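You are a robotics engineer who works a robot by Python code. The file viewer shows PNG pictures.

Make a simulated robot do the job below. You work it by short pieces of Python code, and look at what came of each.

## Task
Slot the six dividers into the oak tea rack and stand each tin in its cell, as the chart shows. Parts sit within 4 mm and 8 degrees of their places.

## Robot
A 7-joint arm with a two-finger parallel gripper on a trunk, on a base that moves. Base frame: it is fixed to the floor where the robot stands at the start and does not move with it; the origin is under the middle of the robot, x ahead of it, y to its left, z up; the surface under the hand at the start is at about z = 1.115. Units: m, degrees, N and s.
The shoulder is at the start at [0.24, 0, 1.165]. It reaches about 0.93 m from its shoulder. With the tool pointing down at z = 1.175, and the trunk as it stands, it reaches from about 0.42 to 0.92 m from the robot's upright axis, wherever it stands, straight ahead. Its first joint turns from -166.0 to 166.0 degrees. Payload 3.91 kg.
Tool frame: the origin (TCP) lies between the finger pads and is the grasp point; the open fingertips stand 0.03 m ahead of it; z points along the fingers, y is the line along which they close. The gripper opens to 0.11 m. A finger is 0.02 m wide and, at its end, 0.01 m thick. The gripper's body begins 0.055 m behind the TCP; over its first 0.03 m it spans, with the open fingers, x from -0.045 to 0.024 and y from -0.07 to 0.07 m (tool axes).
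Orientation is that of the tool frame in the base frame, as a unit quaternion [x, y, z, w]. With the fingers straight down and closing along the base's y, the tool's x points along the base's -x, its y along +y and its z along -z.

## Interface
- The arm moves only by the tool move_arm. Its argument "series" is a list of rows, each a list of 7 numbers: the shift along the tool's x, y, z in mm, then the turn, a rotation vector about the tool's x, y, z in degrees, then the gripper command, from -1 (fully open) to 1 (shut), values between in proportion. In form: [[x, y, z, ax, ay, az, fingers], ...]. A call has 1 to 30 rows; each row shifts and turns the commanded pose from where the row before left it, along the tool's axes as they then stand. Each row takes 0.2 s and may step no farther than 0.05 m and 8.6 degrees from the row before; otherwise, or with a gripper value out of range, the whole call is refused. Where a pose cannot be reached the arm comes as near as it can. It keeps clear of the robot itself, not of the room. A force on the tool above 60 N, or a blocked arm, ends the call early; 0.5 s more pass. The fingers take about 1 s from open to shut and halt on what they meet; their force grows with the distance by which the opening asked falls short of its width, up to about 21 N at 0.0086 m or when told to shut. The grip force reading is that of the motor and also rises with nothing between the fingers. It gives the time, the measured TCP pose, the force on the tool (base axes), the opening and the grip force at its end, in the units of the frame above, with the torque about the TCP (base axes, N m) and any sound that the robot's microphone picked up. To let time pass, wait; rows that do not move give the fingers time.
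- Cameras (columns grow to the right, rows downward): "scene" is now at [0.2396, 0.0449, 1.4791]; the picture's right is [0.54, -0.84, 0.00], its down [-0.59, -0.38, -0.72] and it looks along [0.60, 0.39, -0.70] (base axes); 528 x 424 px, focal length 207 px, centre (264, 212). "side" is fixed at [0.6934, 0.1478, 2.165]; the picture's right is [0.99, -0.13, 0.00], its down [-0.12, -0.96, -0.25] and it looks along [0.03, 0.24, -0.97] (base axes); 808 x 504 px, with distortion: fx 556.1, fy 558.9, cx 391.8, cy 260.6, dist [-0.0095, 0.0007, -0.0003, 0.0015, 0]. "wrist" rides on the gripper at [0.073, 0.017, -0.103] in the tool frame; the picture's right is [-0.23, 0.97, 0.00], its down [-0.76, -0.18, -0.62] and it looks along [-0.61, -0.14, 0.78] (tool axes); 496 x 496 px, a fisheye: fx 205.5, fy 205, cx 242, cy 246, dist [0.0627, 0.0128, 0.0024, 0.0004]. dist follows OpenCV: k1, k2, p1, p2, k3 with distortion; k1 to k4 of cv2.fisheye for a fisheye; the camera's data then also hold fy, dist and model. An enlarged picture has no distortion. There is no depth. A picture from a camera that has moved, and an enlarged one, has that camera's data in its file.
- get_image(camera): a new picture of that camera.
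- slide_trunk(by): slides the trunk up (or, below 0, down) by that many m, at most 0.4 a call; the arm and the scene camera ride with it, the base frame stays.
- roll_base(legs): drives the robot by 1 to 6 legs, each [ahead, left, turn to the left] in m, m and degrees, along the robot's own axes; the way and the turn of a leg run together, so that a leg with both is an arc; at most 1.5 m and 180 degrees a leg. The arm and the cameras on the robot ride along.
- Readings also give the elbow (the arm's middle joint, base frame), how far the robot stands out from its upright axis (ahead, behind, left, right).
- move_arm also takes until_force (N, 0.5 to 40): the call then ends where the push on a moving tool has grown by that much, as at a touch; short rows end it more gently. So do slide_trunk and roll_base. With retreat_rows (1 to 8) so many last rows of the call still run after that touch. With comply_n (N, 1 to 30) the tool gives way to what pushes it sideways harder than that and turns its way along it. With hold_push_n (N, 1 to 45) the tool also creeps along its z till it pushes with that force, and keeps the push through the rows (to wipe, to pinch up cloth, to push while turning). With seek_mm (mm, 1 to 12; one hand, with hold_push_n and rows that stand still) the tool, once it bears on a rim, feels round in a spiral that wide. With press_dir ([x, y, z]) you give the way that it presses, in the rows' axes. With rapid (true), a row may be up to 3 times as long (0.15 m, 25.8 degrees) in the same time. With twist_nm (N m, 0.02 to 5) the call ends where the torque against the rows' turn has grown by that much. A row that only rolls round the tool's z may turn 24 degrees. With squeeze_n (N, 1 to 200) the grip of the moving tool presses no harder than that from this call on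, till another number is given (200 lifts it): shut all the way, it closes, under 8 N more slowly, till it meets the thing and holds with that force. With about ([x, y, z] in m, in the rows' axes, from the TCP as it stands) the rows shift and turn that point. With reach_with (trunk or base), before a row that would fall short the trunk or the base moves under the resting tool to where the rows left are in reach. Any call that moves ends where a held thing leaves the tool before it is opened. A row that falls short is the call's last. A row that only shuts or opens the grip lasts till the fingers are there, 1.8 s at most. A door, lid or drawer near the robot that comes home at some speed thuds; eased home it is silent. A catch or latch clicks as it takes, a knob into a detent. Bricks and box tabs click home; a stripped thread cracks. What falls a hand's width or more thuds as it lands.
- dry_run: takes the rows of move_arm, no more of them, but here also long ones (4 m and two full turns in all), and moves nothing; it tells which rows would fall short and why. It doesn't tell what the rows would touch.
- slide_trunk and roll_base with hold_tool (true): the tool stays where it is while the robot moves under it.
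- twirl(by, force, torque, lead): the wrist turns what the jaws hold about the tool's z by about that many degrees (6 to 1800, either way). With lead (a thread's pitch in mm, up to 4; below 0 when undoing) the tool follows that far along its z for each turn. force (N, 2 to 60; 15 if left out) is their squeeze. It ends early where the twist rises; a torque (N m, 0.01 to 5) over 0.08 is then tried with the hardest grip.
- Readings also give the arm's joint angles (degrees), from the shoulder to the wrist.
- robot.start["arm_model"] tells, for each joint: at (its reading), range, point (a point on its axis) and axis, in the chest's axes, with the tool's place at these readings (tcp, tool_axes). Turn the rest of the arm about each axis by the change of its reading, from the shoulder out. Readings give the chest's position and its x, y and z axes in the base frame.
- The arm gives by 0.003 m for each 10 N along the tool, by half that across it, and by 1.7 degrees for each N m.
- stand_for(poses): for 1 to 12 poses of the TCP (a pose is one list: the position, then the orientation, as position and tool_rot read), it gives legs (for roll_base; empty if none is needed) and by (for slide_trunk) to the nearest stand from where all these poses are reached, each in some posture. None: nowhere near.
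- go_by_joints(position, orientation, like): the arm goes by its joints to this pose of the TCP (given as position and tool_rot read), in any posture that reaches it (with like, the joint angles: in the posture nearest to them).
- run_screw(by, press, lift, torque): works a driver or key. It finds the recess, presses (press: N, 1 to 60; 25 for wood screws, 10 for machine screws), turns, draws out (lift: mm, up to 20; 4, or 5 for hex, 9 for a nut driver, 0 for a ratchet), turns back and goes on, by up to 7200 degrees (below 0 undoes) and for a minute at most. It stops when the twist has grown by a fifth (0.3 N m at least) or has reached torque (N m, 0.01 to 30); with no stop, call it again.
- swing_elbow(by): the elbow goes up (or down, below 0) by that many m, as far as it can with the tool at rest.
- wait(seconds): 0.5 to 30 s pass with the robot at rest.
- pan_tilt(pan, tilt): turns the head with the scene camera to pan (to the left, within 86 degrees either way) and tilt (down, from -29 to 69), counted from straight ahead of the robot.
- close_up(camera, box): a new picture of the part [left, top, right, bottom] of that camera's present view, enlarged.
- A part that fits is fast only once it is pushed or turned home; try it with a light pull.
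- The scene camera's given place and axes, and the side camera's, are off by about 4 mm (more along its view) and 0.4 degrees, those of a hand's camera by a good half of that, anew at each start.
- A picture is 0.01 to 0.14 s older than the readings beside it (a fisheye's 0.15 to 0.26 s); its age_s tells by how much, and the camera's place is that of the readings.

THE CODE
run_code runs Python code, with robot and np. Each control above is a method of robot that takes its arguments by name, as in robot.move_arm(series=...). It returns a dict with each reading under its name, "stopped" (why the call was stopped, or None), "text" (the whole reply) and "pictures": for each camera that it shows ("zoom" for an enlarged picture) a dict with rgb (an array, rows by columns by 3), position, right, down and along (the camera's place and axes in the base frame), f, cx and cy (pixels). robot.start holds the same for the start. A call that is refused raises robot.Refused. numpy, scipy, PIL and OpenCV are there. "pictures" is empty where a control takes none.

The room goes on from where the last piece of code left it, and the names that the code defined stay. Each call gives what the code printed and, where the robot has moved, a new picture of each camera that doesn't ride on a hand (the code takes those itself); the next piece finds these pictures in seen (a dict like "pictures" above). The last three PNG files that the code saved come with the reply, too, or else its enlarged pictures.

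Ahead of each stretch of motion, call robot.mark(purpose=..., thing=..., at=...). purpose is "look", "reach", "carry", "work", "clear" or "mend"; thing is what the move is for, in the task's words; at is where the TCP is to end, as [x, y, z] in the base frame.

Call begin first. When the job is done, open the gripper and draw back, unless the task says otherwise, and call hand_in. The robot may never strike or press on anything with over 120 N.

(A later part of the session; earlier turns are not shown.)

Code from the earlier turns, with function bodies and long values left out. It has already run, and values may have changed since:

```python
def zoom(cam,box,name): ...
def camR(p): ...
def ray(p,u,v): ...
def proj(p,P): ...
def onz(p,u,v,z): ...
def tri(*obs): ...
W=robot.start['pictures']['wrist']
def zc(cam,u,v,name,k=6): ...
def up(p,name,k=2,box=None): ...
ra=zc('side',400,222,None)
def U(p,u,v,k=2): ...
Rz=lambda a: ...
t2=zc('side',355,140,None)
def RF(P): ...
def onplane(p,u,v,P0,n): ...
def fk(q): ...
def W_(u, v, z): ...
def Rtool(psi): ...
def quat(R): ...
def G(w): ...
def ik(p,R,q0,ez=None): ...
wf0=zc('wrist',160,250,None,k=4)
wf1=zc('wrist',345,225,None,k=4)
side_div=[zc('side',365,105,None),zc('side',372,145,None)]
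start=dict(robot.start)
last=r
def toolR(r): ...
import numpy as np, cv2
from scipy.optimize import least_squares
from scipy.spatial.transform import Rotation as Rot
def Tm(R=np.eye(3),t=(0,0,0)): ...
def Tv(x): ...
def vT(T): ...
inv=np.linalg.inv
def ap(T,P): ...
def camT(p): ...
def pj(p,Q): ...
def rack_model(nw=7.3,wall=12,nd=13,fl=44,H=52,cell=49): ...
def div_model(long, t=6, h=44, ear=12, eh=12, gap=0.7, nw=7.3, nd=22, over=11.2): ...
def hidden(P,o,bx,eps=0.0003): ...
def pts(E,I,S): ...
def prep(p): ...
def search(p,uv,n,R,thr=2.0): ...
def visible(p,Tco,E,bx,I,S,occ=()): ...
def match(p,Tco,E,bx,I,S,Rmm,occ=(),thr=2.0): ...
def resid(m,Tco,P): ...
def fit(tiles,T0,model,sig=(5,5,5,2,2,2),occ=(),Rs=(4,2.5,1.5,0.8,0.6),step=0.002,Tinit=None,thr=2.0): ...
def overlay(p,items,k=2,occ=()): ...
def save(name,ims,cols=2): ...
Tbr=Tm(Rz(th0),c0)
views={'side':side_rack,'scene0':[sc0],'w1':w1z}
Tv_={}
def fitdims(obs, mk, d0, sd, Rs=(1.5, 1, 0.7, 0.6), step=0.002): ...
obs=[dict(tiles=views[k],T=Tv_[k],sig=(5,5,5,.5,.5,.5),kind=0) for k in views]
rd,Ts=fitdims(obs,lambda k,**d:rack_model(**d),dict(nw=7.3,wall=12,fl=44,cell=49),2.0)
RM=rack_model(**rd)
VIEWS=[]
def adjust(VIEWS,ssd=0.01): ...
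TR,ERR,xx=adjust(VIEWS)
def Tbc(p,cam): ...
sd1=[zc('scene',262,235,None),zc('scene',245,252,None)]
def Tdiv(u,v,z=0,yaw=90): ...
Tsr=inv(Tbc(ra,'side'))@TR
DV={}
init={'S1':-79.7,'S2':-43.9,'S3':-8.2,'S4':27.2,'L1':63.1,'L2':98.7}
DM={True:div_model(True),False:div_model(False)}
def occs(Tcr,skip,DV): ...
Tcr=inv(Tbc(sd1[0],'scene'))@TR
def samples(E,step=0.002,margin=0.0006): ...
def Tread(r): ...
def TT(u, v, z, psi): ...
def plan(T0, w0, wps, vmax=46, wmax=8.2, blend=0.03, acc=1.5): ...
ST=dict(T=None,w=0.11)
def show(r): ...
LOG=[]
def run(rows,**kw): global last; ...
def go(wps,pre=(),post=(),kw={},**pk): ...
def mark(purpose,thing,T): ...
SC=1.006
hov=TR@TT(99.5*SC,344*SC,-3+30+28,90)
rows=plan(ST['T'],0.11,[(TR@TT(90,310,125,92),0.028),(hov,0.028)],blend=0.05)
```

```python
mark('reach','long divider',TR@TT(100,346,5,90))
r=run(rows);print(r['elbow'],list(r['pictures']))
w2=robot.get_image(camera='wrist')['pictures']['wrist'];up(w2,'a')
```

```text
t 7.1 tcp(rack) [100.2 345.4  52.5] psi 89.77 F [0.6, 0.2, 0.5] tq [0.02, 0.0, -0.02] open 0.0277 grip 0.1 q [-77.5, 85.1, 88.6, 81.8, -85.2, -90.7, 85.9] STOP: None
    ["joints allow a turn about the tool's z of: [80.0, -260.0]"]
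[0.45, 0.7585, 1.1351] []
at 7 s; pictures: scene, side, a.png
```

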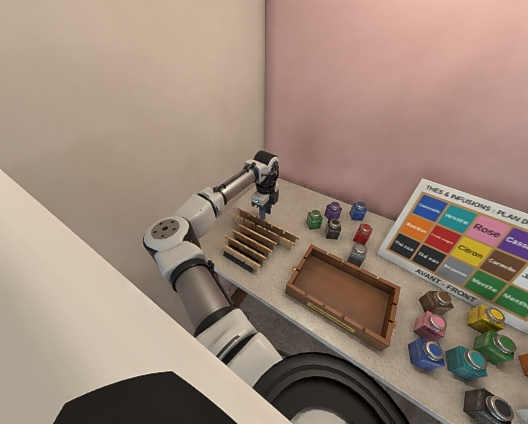

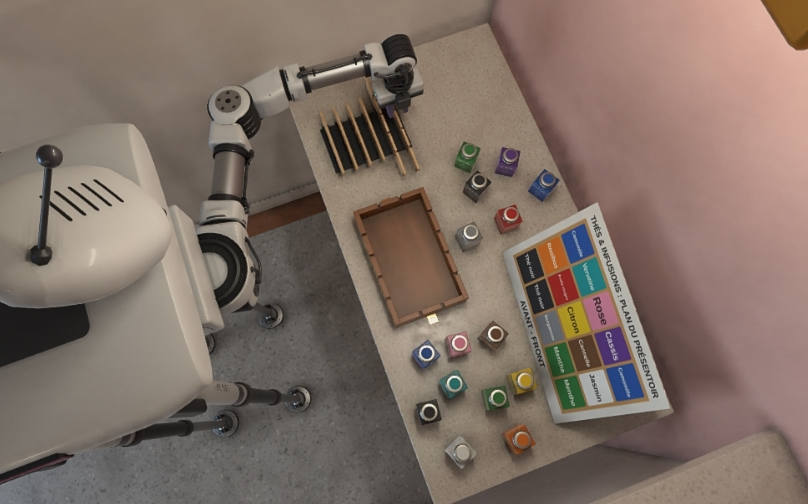

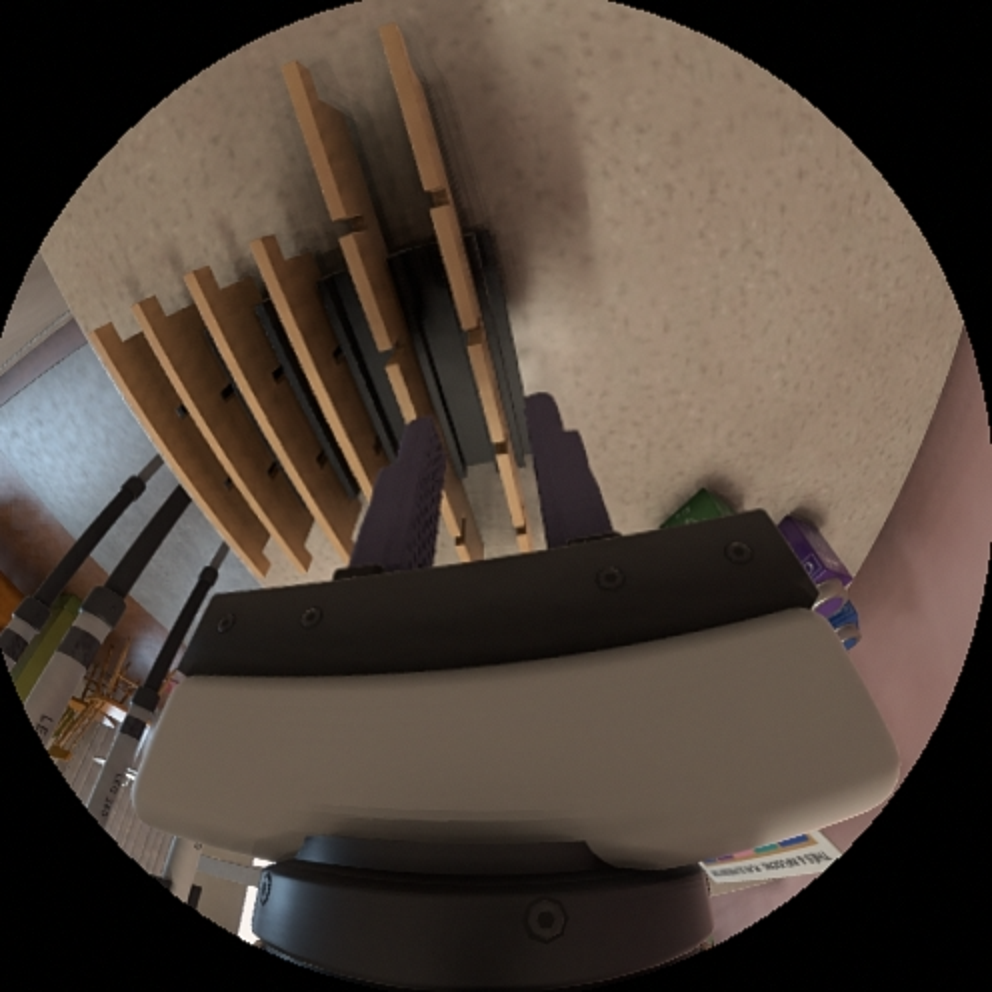

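```python
def wz(u,v,k=4): return zc('wrist',u,v,None,k=k)
w2z=[wz(190,70),wz(215,160),wz(240,235),wz(110,190),wz(140,250)]
sc1=[zc('scene',322,280,None),zc('scene',365,310,None)]
T,inf=fit(sc1,inv(Tbc(sc1[0],'scene'))@TR,RM,sig=(4,4,4,.5,.5,.5));print(inf['x'],inf['med'],inf['sd'])
VIEWS.append(dict(cam='scene',Tbc=camT(sc1[0]),Tcr=T,sd=inf['sd']));Tc1r=T
up(w2z[2],'a')
# nominal camera-in-tool from the three readings
CT=[inv(Tread(a))@camT(b) for a,b in[(start,W),(r,w2)]]
for t in CT: print(vT(t))
fz=zc('scene',264,205,None);up(fz,'b',3)
fs=zc('side',398,100,None);up(fs,'c')
```

```text
[-2.2764  0.5072  4.3611 -0.0294  0.0122 -0.0864] 0.16951987078371422 [0.0438 0.0194 0.0674 0.0239 0.0259 0.0115]
[  75.5636   18.2512 -102.5     -27.3116  -34.5522   98.769 ]
[  72.523    14.8495 -105.6189  -27.3311  -34.3477   98.7124]
at 7 s; pictures: a.png, b.png, c.png
```

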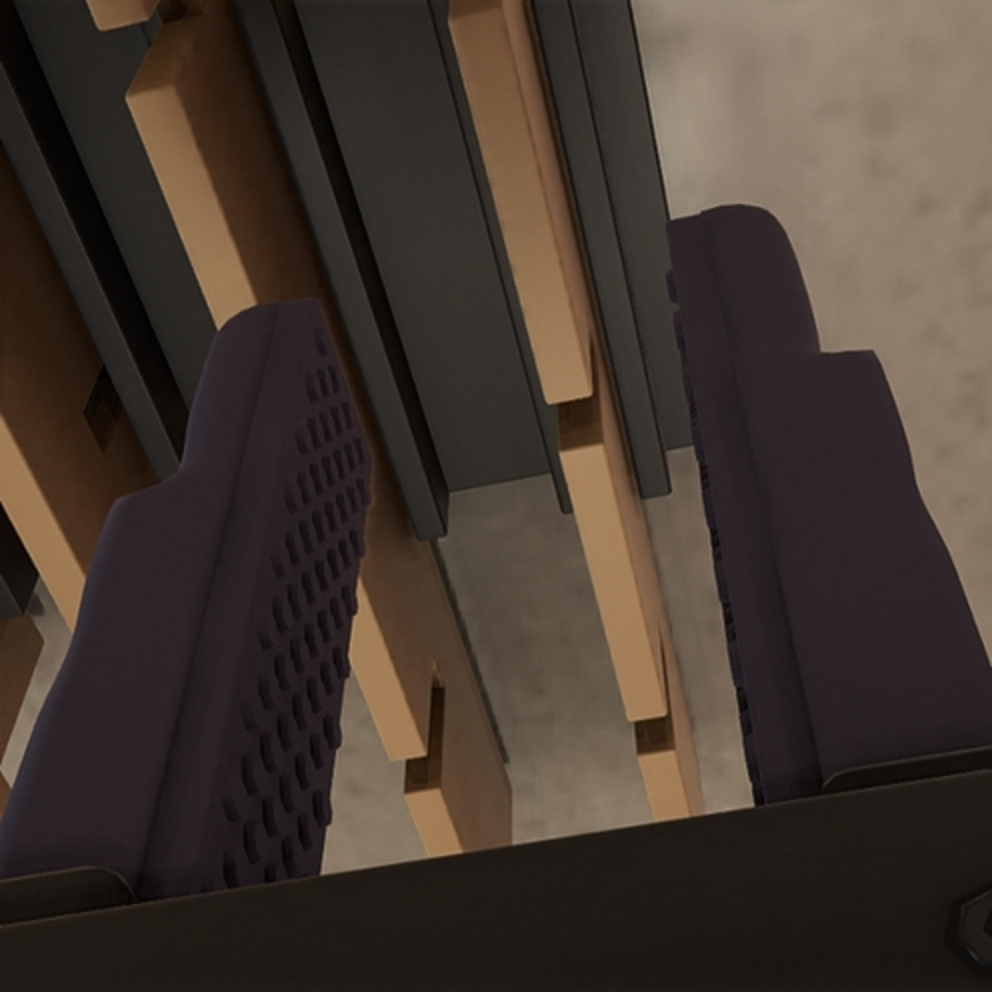

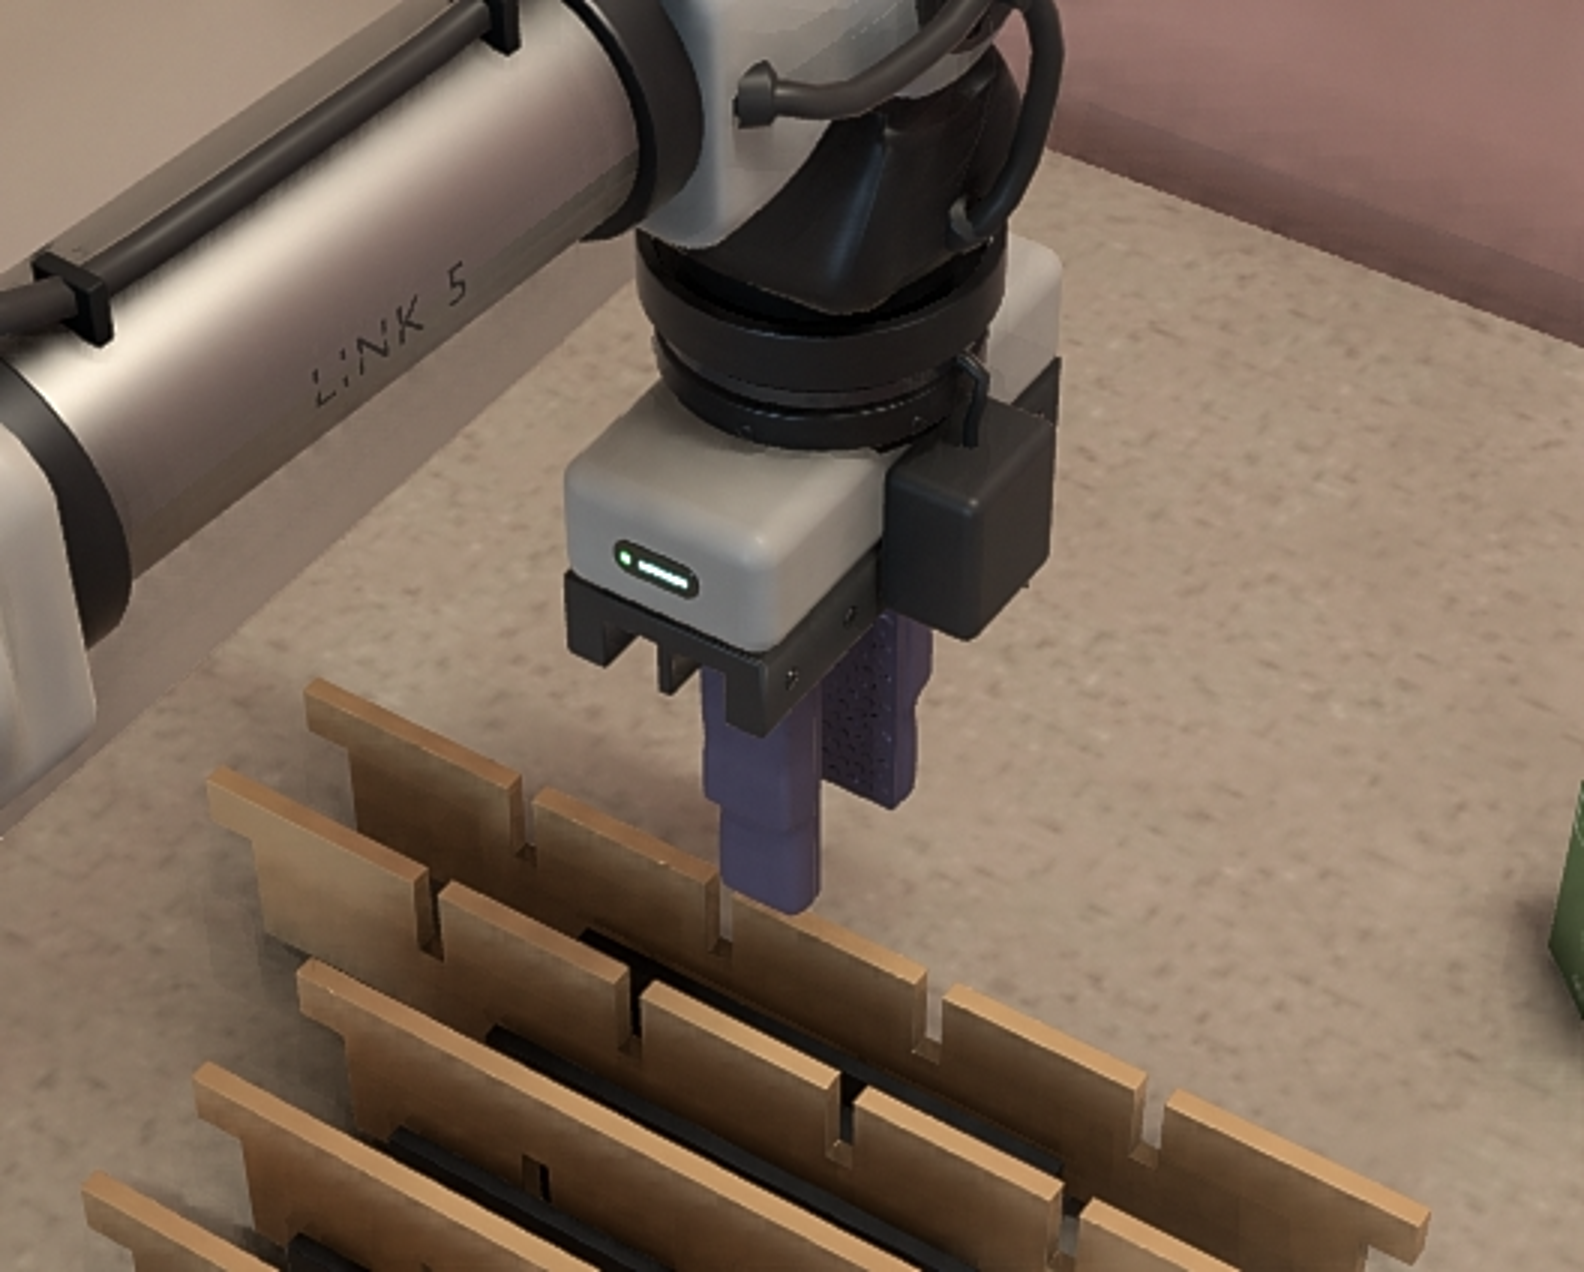

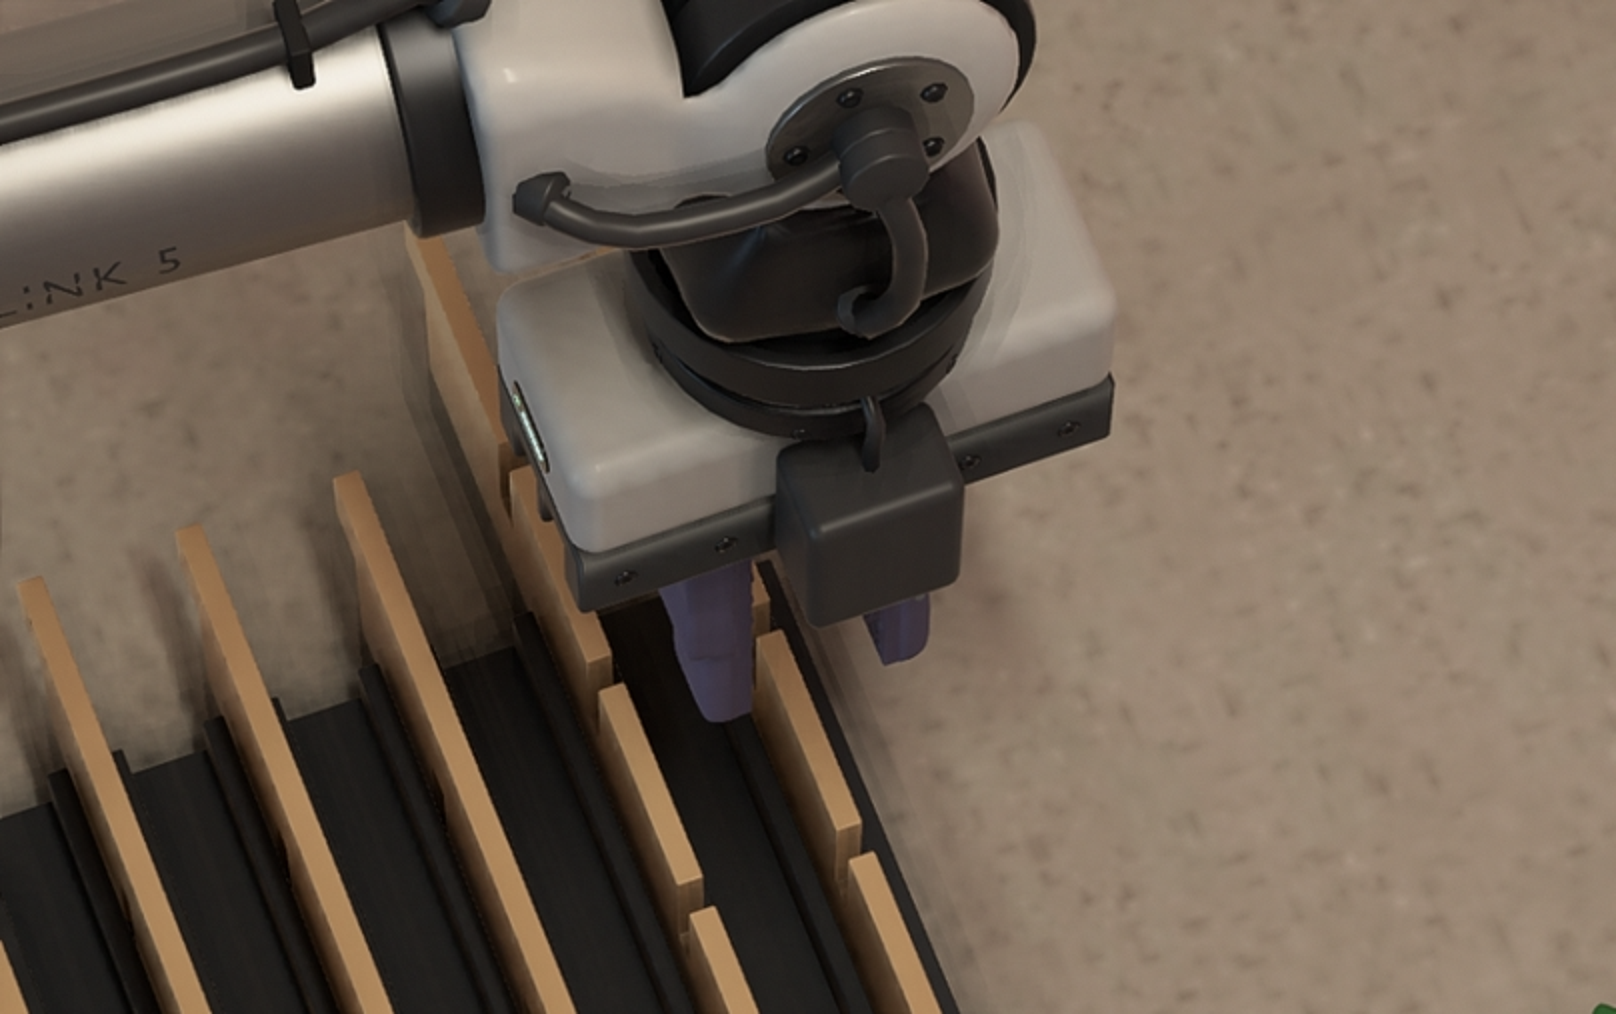

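```python
Rn=Rot.from_matrix([CT[0][:3,:3],CT[1][:3,:3]]).mean().as_matrix();TCn=Tm(Rn,[.0738,.0171,-.1038])
fo=[(wf0,.1101,1,-1,(621,281)),(wf0,.1101,-1,-1,(694,414)),(wf1,.1101,1,1,(214,302)),(wf1,.1101,-1,1,(214,452)),(w2z[2],.0277,1,-1,(318,298)),(w2z[2],.0277,-1,-1,(373,462)),(w2z[2],.0277,1,1,(667,221))]
def f(x):
    T=inv(TCn@Tv(x[:6]));out=[x[:6]/[2.5,2.5,3,.2,.2,.2],[x[6]/1,x[7]/.7,x[8]/.7]]
    for p,w,sx,sy,uv in fo:
        X=np.array([[sx*(10+x[7]),sy*(500*w+x[6]),30+x[8]]])/1000
        out.append((pj(p,ap(T,X))[0]-((np.array(uv)+.5)/2-.5))/1.0)
    return np.concatenate(out)
s=least_squares(f,np.zeros(9));print(s.x,np.sqrt(np.diag(np.linalg.inv(s.jac.T@s.jac))),s.fun[9:])
TC=TCn@Tv(s.x[:6]);print(vT(TC))
def handocc(w,m=0.0015):
    b=[[(-.011-m,.011+m),sorted([s*(w/2-m+.001),s*(w/2+.010+m)]),(0,.030+m)] for s in(-1,1)]+[[(-.012-m,.012+m),sorted([s*(w/2-m+.001),s*(w/2+.017+m)]),(-.06,.008)] for s in(-1,1)]+[[(-.045,.0255),(-.072,.072),(-.095,-.0535)]]
    return np.array(b)
def standocc(DV):
    return np.array([[(T[0,3]-.009,T[0,3]+.009),(.344-.066,.344+.066),(-.06,-.035)] for T in DV.values()])
for k in DV: DV[k]=Tdiv(1000*DV[k][0,3],343.8,-3)
# all dividers as one rigid group
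def group(DV,DM,keys=None):
    Es=[];Bs=[]
    for k,T in DV.items():
        if keys and k not in keys: continue
        E,b=DM[k[0]=='L'];Es.append(ap(T,E));c=ap(T,b.transpose(0,2,1));Bs.append(np.sort(c,axis=1).transpose(0,2,1))
    return np.concatenate(Es),np.concatenate(Bs)
def fitms(tiles,T0,model,shifts,**kw):
    best=None
    for sh in shifts:
        T,inf=fit(tiles,T0,model,Tinit=T0@Tv(sh),**kw);E=model[0];I,S=samples(E,kw.get('step',.002));P=pts(E,I,S)
        sc=sum((np.abs(resid(m,T,P))/m['w']/m['sc']<0.3).sum() for m in inf['ms']);inf['score']=sc
        if best is None or sc>best[1]['score']: best=(T,inf)
    return best
Twr0=inv(TC)@inv(ST['T'])@TR
GM=group(DV,DM)
oc=[(inv(TC),handocc(.0277)),(Twr0,standocc(DV))]
Twr,inf=fit(w2z,Twr0,GM,sig=(4,4,4,.6,.6,.6),occ=oc,Rs=(6,4,4,2.5,1.5,1,.6));print(inf['x'],inf['med'],inf['n'])
print('tool in rack by wrist',vT(inv(Twr)@inv(TC)),'cmd',vT(inv(TR)@ST['T']))
save('a',[overlay(p,[(Twr,GM)],2,oc) for p in w2z[:4]])
```

```text
[-0.0222  0.3583 -6.1874  0.0173  0.0733 -0.0107  3.7229  0.1927  0.2813] [0.5318 0.6806 0.821  0.192  0.1745 0.1045 0.1736 0.1063 0.6797] [ 0.3481 -0.5046 -0.2939  0.1945  0.7206  0.0119  0.3078 -0.7745 -0.3806 -0.4999  0.6608  0.3314 -1.1006  1.0305]
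[  77.2787   17.889  -108.8685  -27.3664  -34.3837   98.7103]
[ 3.5402  4.7637  2.618   0.2321 -0.2851  0.1175] 0.1572302222986398 3115
tool in rack by wrist [  97.5182  341.3086   50.5121 -127.3845 -127.1195    0.5743] cmd [100.1023 346.0629  54.9956 127.2812 127.2772   0.    ]
at 7 s; pictures: a.png
```

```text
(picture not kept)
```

```python
def rayT(p,Tcr,u,v,k=1):
    u=(u+.5)/k;v=(v+.5)/k;d=np.array([(u-p['cx'])/p['f'],(v-p['cy'])/p['f'],1]);Ti=inv(Tcr);d=Ti[:3,:3]@d;return Ti[:3,3],d/np.linalg.norm(d)
def atz(p,Tcr,u,v,z,k=1):
    o,d=rayT(p,Tcr,u,v,k);return 1000*(o+d*(z/1000-o[2])/d[2])
def triT(*obs):
    A=np.zeros((3,3));b=np.zeros(3);rs=[]
    for ob in obs:
        o,d=rayT(*ob);M=np.eye(3)-np.outer(d,d);A+=M;b+=M@o;rs.append((o,M))
    X=np.linalg.solve(A,b);return 1000*X,[round(float(1000*np.linalg.norm(M@(X-o))),2) for o,M in rs]
print(atz(fs,Tsr,751,713,22,2),atz(fs,Tsr,884,664,22,2))
print(triT((fs,Tsr,884,664,2),(fz,Tc1r,893,808,3)),triT((fs,Tsr,751,713,2),(fz,Tc1r,820,890,3)))
print(triT((fs,Tsr,751,713,2),(w2z[2],Twr,373,462,2)))
for p,w_,sx,sy,uv in fo: print(p['f'],p['cx'],p['cy'],w_,sx,sy,atz(p,inv(TCn),*uv,30,2))
q=wz(240,225,6);up(q,'a')
up(fs,'b',6,(310,270,490,380));up(fz,'c',8,(220,200,330,320))
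```

```text
[ 84.4654 338.588   22.    ] [114.4028 339.4646  22.    ]
(array([113.1268, 335.7976,  27.3937]), [0.82, 0.82]) (array([ 83.2219, 334.9623,  28.0731]), [0.48, 0.48])
(array([ 82.4788, 335.7729,  28.1475]), [0.83, 0.83])
673.7 561.5 231.5 0.1101 1 -1 [  9.2093 -56.979   30.    ]
673.7 561.5 231.5 0.1101 -1 -1 [-10.2609 -56.7649  30.    ]
603.8 -122.4 329.8 0.1101 1 1 [ 9.2987 56.057  30.    ]
603.8 -122.4 329.8 0.1101 -1 1 [-10.5451  56.1262  30.    ]
773.7 256.3 294.0 0.0277 1 -1 [  9.1758 -17.1545  30.    ]
773.7 256.3 294.0 0.0277 -1 -1 [-10.2035 -17.3227  30.    ]
773.7 256.3 294.0 0.0277 1 1 [ 9.4351 16.8444 30.    ]
at 7 s; pictures: a.png, b.png, c.png
```

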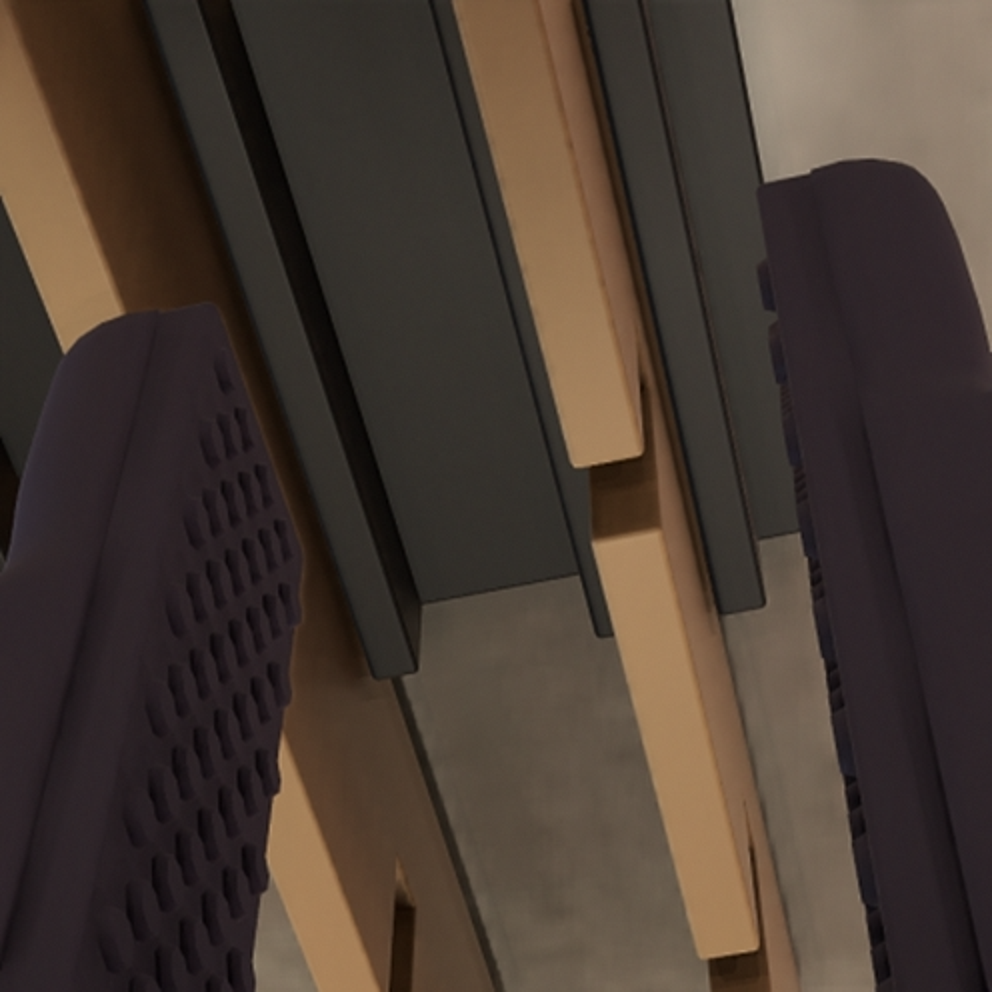

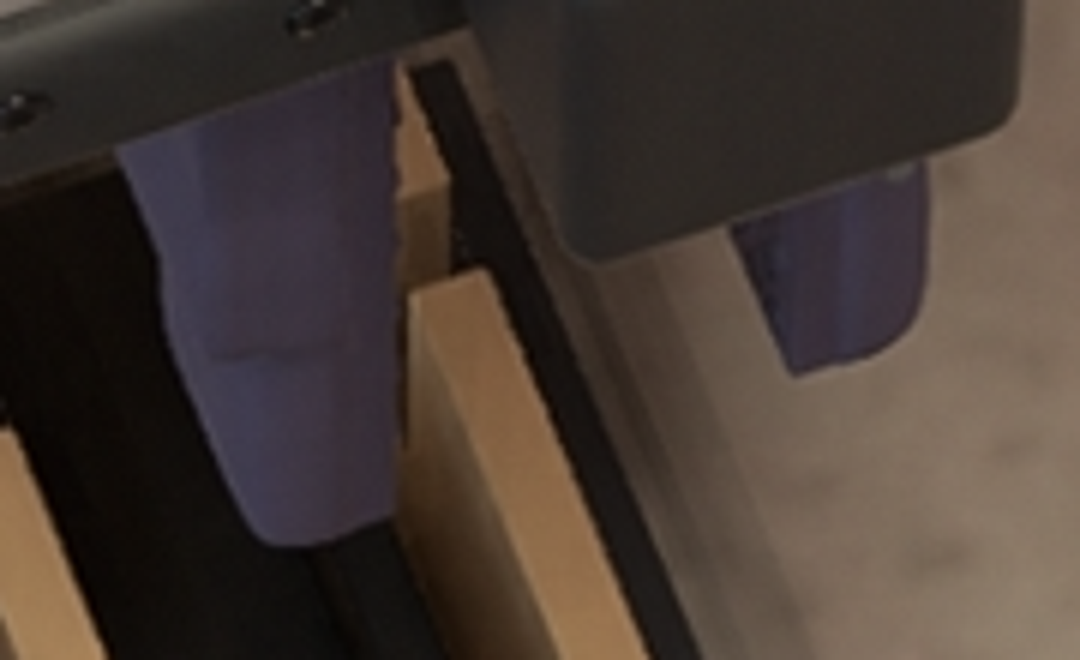

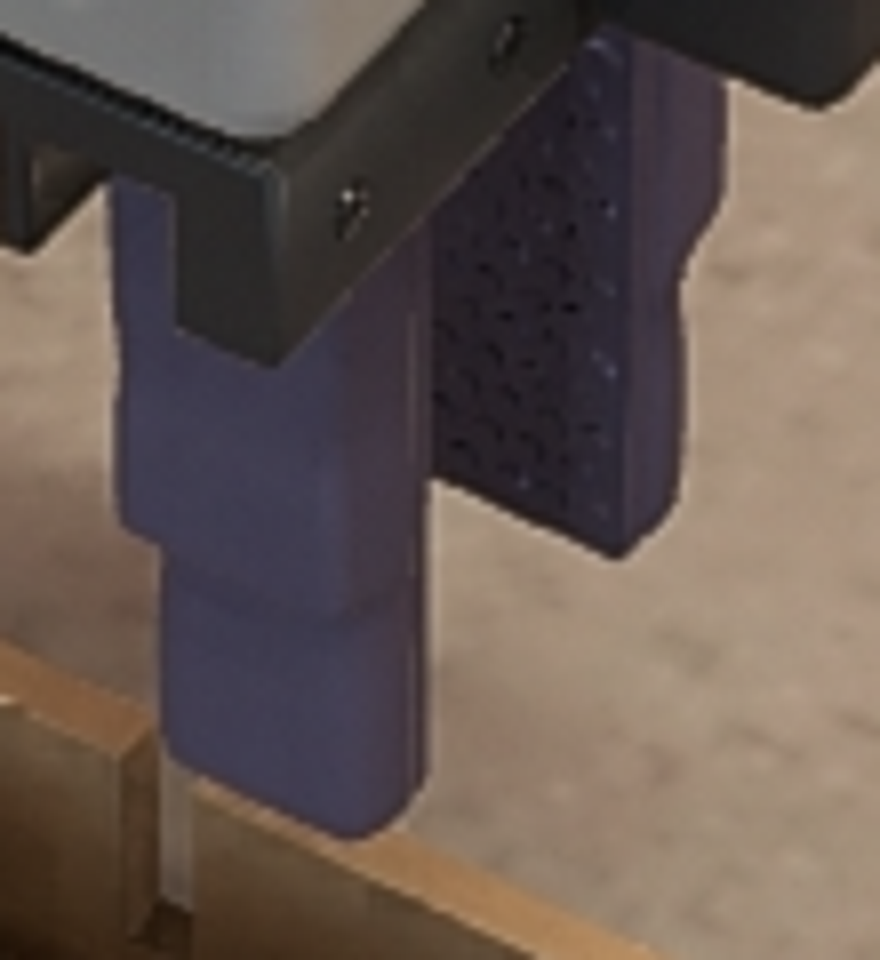

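```python
r=robot.wait(seconds=0.5);show(r);last=r
w3z=[wz(190,70),wz(215,160),wz(240,235),wz(110,190),wz(140,250)]
print(w3z[0]['position'],w2z[0]['position'],w3z[0]['age_s'])
save('a',[cv2.resize(p['rgb'],None,fx=2,fy=2,interpolation=cv2.INTER_CUBIC) for p in (w3z[2],)])
save('b',(w3z[2]['rgb']//2+w2z[2]['rgb']//2))
```

```text
t 7.6 tcp(rack) [100.2 345.3  52.6] psi 89.77 F [-0.3, 0.1, 0.2] tq [-0.03, 0.01, -0.01] open 0.0277 grip 0.1 q [-77.5, 85.1, 88.5, 81.8, -85.2, -90.7, 85.9] STOP: None
    ['mean force: [-0.07, -0.29, -0.01]']
[0.8014 0.9214 1.0348] [0.8014 0.9216 1.0347] 0.178
at 8 s; pictures: scene, side, a.png, b.png
```

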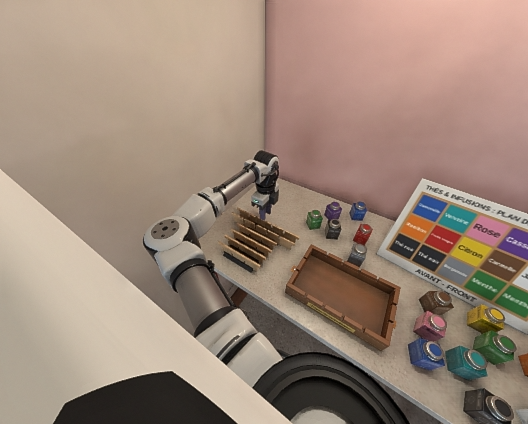

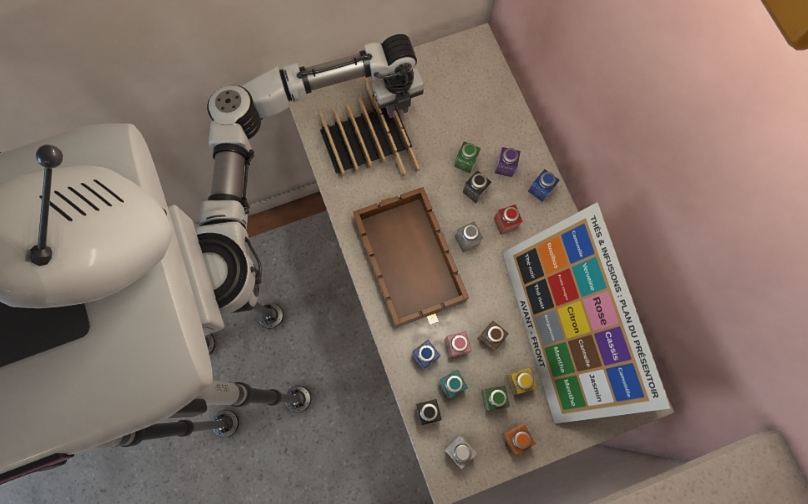

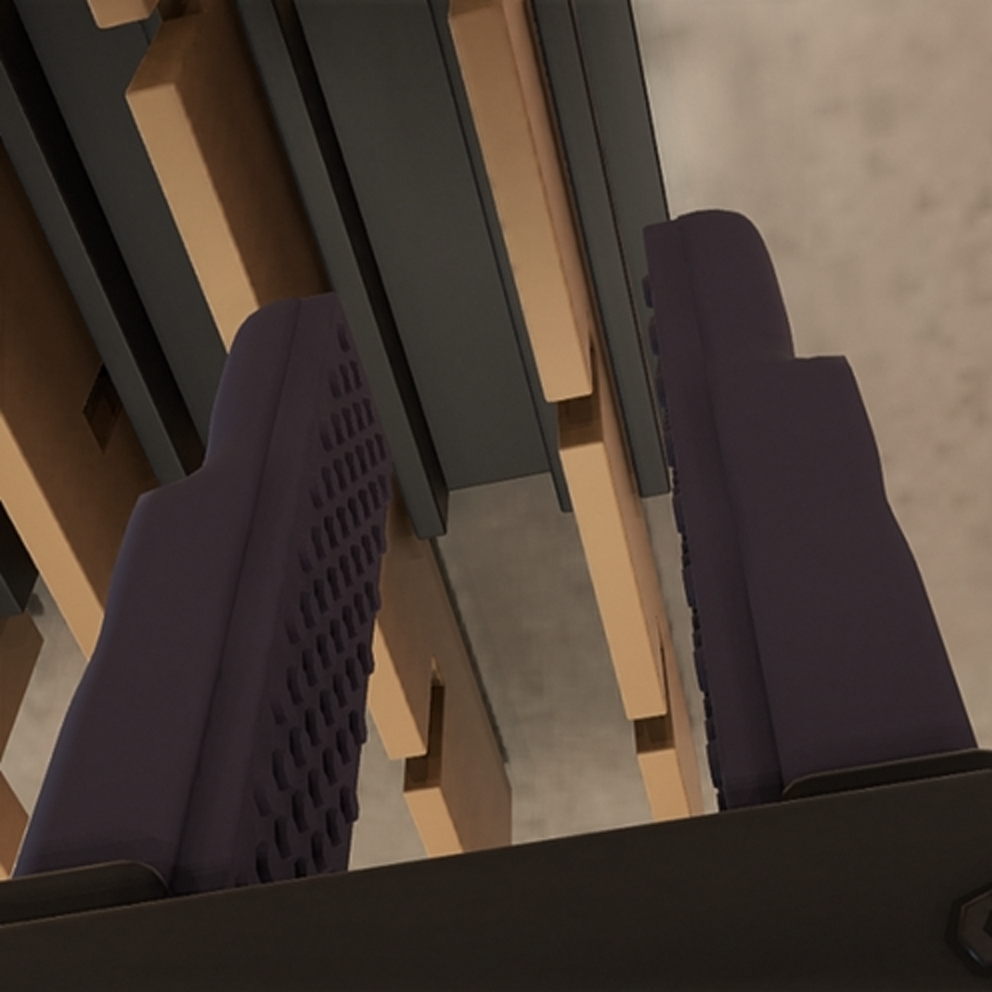

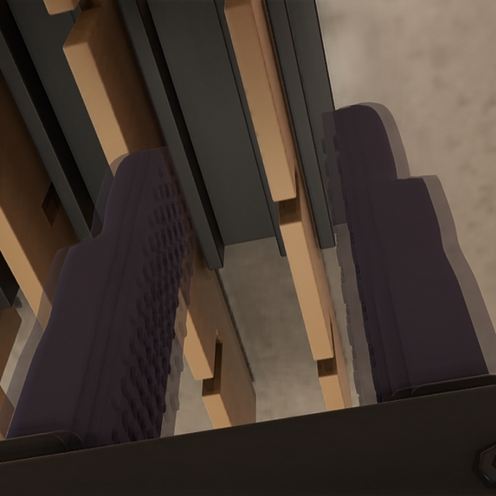

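```python
fo=fo[:4]+[(w3z[2],.0277,1,-1,(338,292)),(w3z[2],.0277,-1,-1,(392,457)),(w3z[2],.0277,1,1,(644,226))]
s=least_squares(f,np.zeros(9));print(s.x,np.sqrt(np.diag(np.linalg.inv(s.jac.T@s.jac))),s.fun[9:])
TC=TCn@Tv(s.x[:6]);print(vT(TC))
oc=[(inv(TC),handocc(.0277)),(Twr,standocc(DV))]
Twr,inf=fit(w3z,Twr,GM,sig=(4,4,4,.6,.6,.6),occ=oc,Rs=(1.5,1,.6));print(inf['x'],inf['med'],inf['n'])
def pose(T):
    x=T[:3,0];z=T[:3,2];return np.round(np.r_[1000*T[:3,3],np.degrees(np.arctan2(x[1],x[0])),np.degrees(z[0]),np.degrees(z[1])],2)
print('tool in rack by wrist',pose(inv(Twr)@inv(TC)),'cmd',pose(inv(TR)@ST['T']))
obs=[]
for k in DV:
    obs.append(dict(tiles=w3z,T=Twr@DV[k],sig=(1,1,.5,1,.1,.3),kind=k[0]=='L',occ=oc+occs(Twr,k,DV)))
    obs.append(dict(tiles=sd1,T=Tc1r@DV[k],sig=(1,1,.5,1,.1,.3),kind=k[0]=='L',occ=[(Tc1r,standocc(DV))]+occs(Tc1r,k,DV)))
dd,Ts=fitdims(obs,lambda k,**d:div_model(k,**d),dict(t=6,h=44,eh=12,gap=0.7,nw=7.3,nd=22,over=11.2),2.0,step=0.003);print(dd)
for i,k in enumerate(DV): print(k,pose(inv(Twr)@Ts[2*i]),pose(inv(Tc1r)@Ts[2*i+1]))
```

```text
[ 0.0526 -0.5446  0.9216  0.0089  0.0594 -0.0241  0.9162 -0.2781 -0.0658] [0.5062 0.6616 0.782  0.1924 0.1744 0.1052 0.1571 0.1009 0.6796] [ 0.5116 -0.8152 -0.1278 -0.0677  0.3418 -0.087  -0.0455 -0.8306 -0.5248  0.1165  0.3459  0.8029 -0.3636  0.5561]
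[  73.6454   17.1176 -102.7396  -27.3557  -34.4031   98.7003]
[-0.1844  0.2233 -0.0561 -0.0078  0.0023 -0.0364] 0.1527688409675729 2977
tool in rack by wrist [ 98.33 344.8   56.72  89.92  -0.26  -0.22] cmd [100.1  346.06  55.    90.     0.     0.  ]
{'t': np.float64(5.81), 'h': np.float64(43.78), 'eh': np.float64(12.8), 'gap': np.float64(0.66), 'nw': np.float64(6.93), 'nd': np.float64(22.32), 'over': np.float64(11.33)}
S1 [-79.56 344.07  -2.86  90.08  -1.44  -0.03] [-79.91 340.94  -3.08  89.95   0.02   0.01]
S2 [-43.5  343.92  -2.6   90.02  -0.05  -0.07] [-44.05 343.24  -3.23  89.02   0.14   1.75]
S3 [ -7.71 343.89  -2.66  90.06  -0.06  -0.  ] [ -8.36 343.74  -3.16  89.95   0.11   0.01]
S4 [ 27.88 343.88  -2.97  90.02  -0.04   0.  ] [ 27.4  343.87  -3.23  89.92   0.14   0.02]
L1 [ 63.85 343.87  -2.55  89.98   0.08  -0.09] [ 62.85 343.4   -2.91  89.96  -0.08  -0.01]
L2 [ 99.49 343.84  -2.74  89.95   0.23  -0.06] [ 98.68 344.55  -3.16  89.91  -0.64   0.02]
at 8 s; pictures: none, as the robot has not moved
```

```python
DM={True:div_model(True,**dd),False:div_model(False,**dd)}
for k,u in dict(S1=-79.5,S2=-43.6,S3=-7.8,S4=27.9,L1=63.8,L2=99.5).items(): DV[k]=Tdiv(u,343.9,-2.8)
print(pose(inv(TR)@Tread(last)))
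Tnow=inv(Twr)@inv(TC)   # tool in the rack frame, seen
def shifted(Tnow,d,dyaw=0):
    # commanded pose after a shift d (mm, rack axes) and a turn about the vertical
    T=ST['T'].copy();Rw=ST['T'][:3,:3]@Tnow[:3,:3].T
    a=np.arctan2(Rw[1,0],Rw[0,0]);T[:3,3]+=Rz(a)@np.array(d)/1000*SCm;T[:3,:3]=Rz(np.radians(dyaw))@T[:3,:3];return T
SCm=1.0
d=np.array([99.5,343.9,5.2])-1000*Tnow[:3,3];print(d)
Tg=shifted(Tnow,d,0.05);Tm1=shifted(Tnow,d*[1,1,.4],0.05)
r=go([(Tm1,None),(Tg,None)],post=[[0,0,0,0,0,0,1]],vmax=22)
```

```text
[100.22 345.3   52.64  89.77  -0.04  -0.32]
[  1.1747  -0.9039 -51.518 ]
t 9.7 tcp(rack) [100.9 343.2   2.9] psi 89.77 F [-1.0, -0.1, 0.5] tq [-0.01, 0.02, 0.02] open 0.005 grip 21.1 q [-77.0, 81.8, 92.1, 80.6, -82.6, -86.6, 86.1] STOP: None
    ["joints allow a turn about the tool's z of: [80.0, -260.0]"]
at 10 s; pictures: scene, side
```

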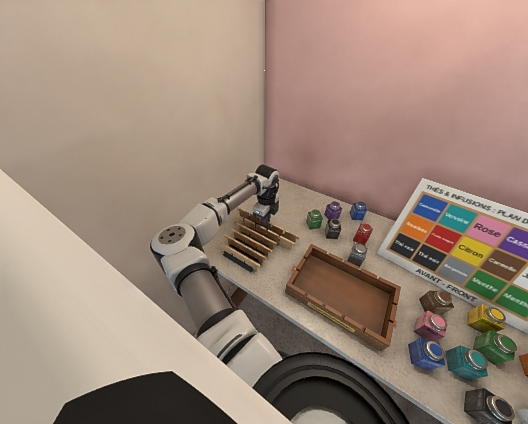

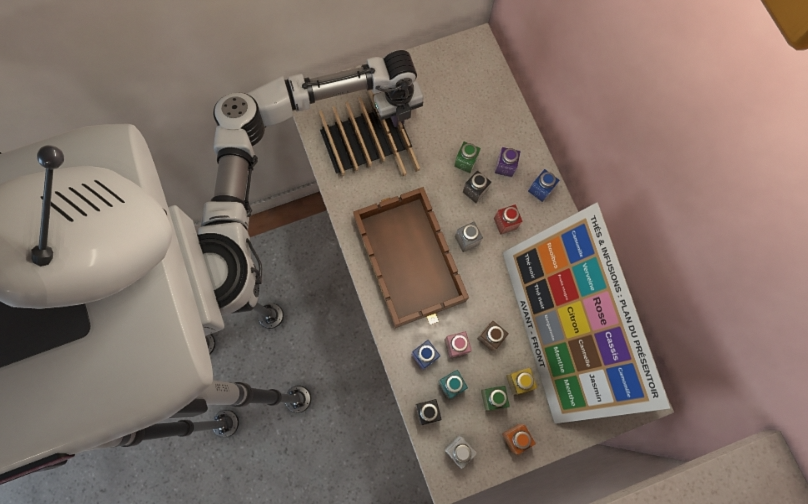

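```python
Tc=inv(TR)@ST['T'];print(pose(Tc));u0,v0,z0=1000*Tc[:3,3]
mark('carry','long divider',TR@TT(29,0,7,90))
r=go([(TR@TT(u0,v0,78,90.05),None),(TR@TT(29,1,74,90.05),None),(TR@TT(29,0.5,57,90.05),None)],post=[[0,0,0,0,0,0,1]],blend=[0.022,0.015],vmax=40)
w4=robot.get_image(camera='wrist')['pictures']['wrist'];up(w4,'a')
```

```text
[101.28 345.16   3.48  90.05   0.     0.  ]
t 13.3 tcp(rack) [28.1  1.  57.5] psi 89.93 F [0.3, -0.1, -0.5] tq [-0.01, 0.02, -0.02] open 0.005 grip 21.7 q [-62.5, 84.1, 90.7, 123.4, -84.6, -92.7, 29.3] STOP: None
    ["joints allow a turn about the tool's z of: [140.0, -200.0]"]
at 13 s; pictures: scene, side, a.png
```

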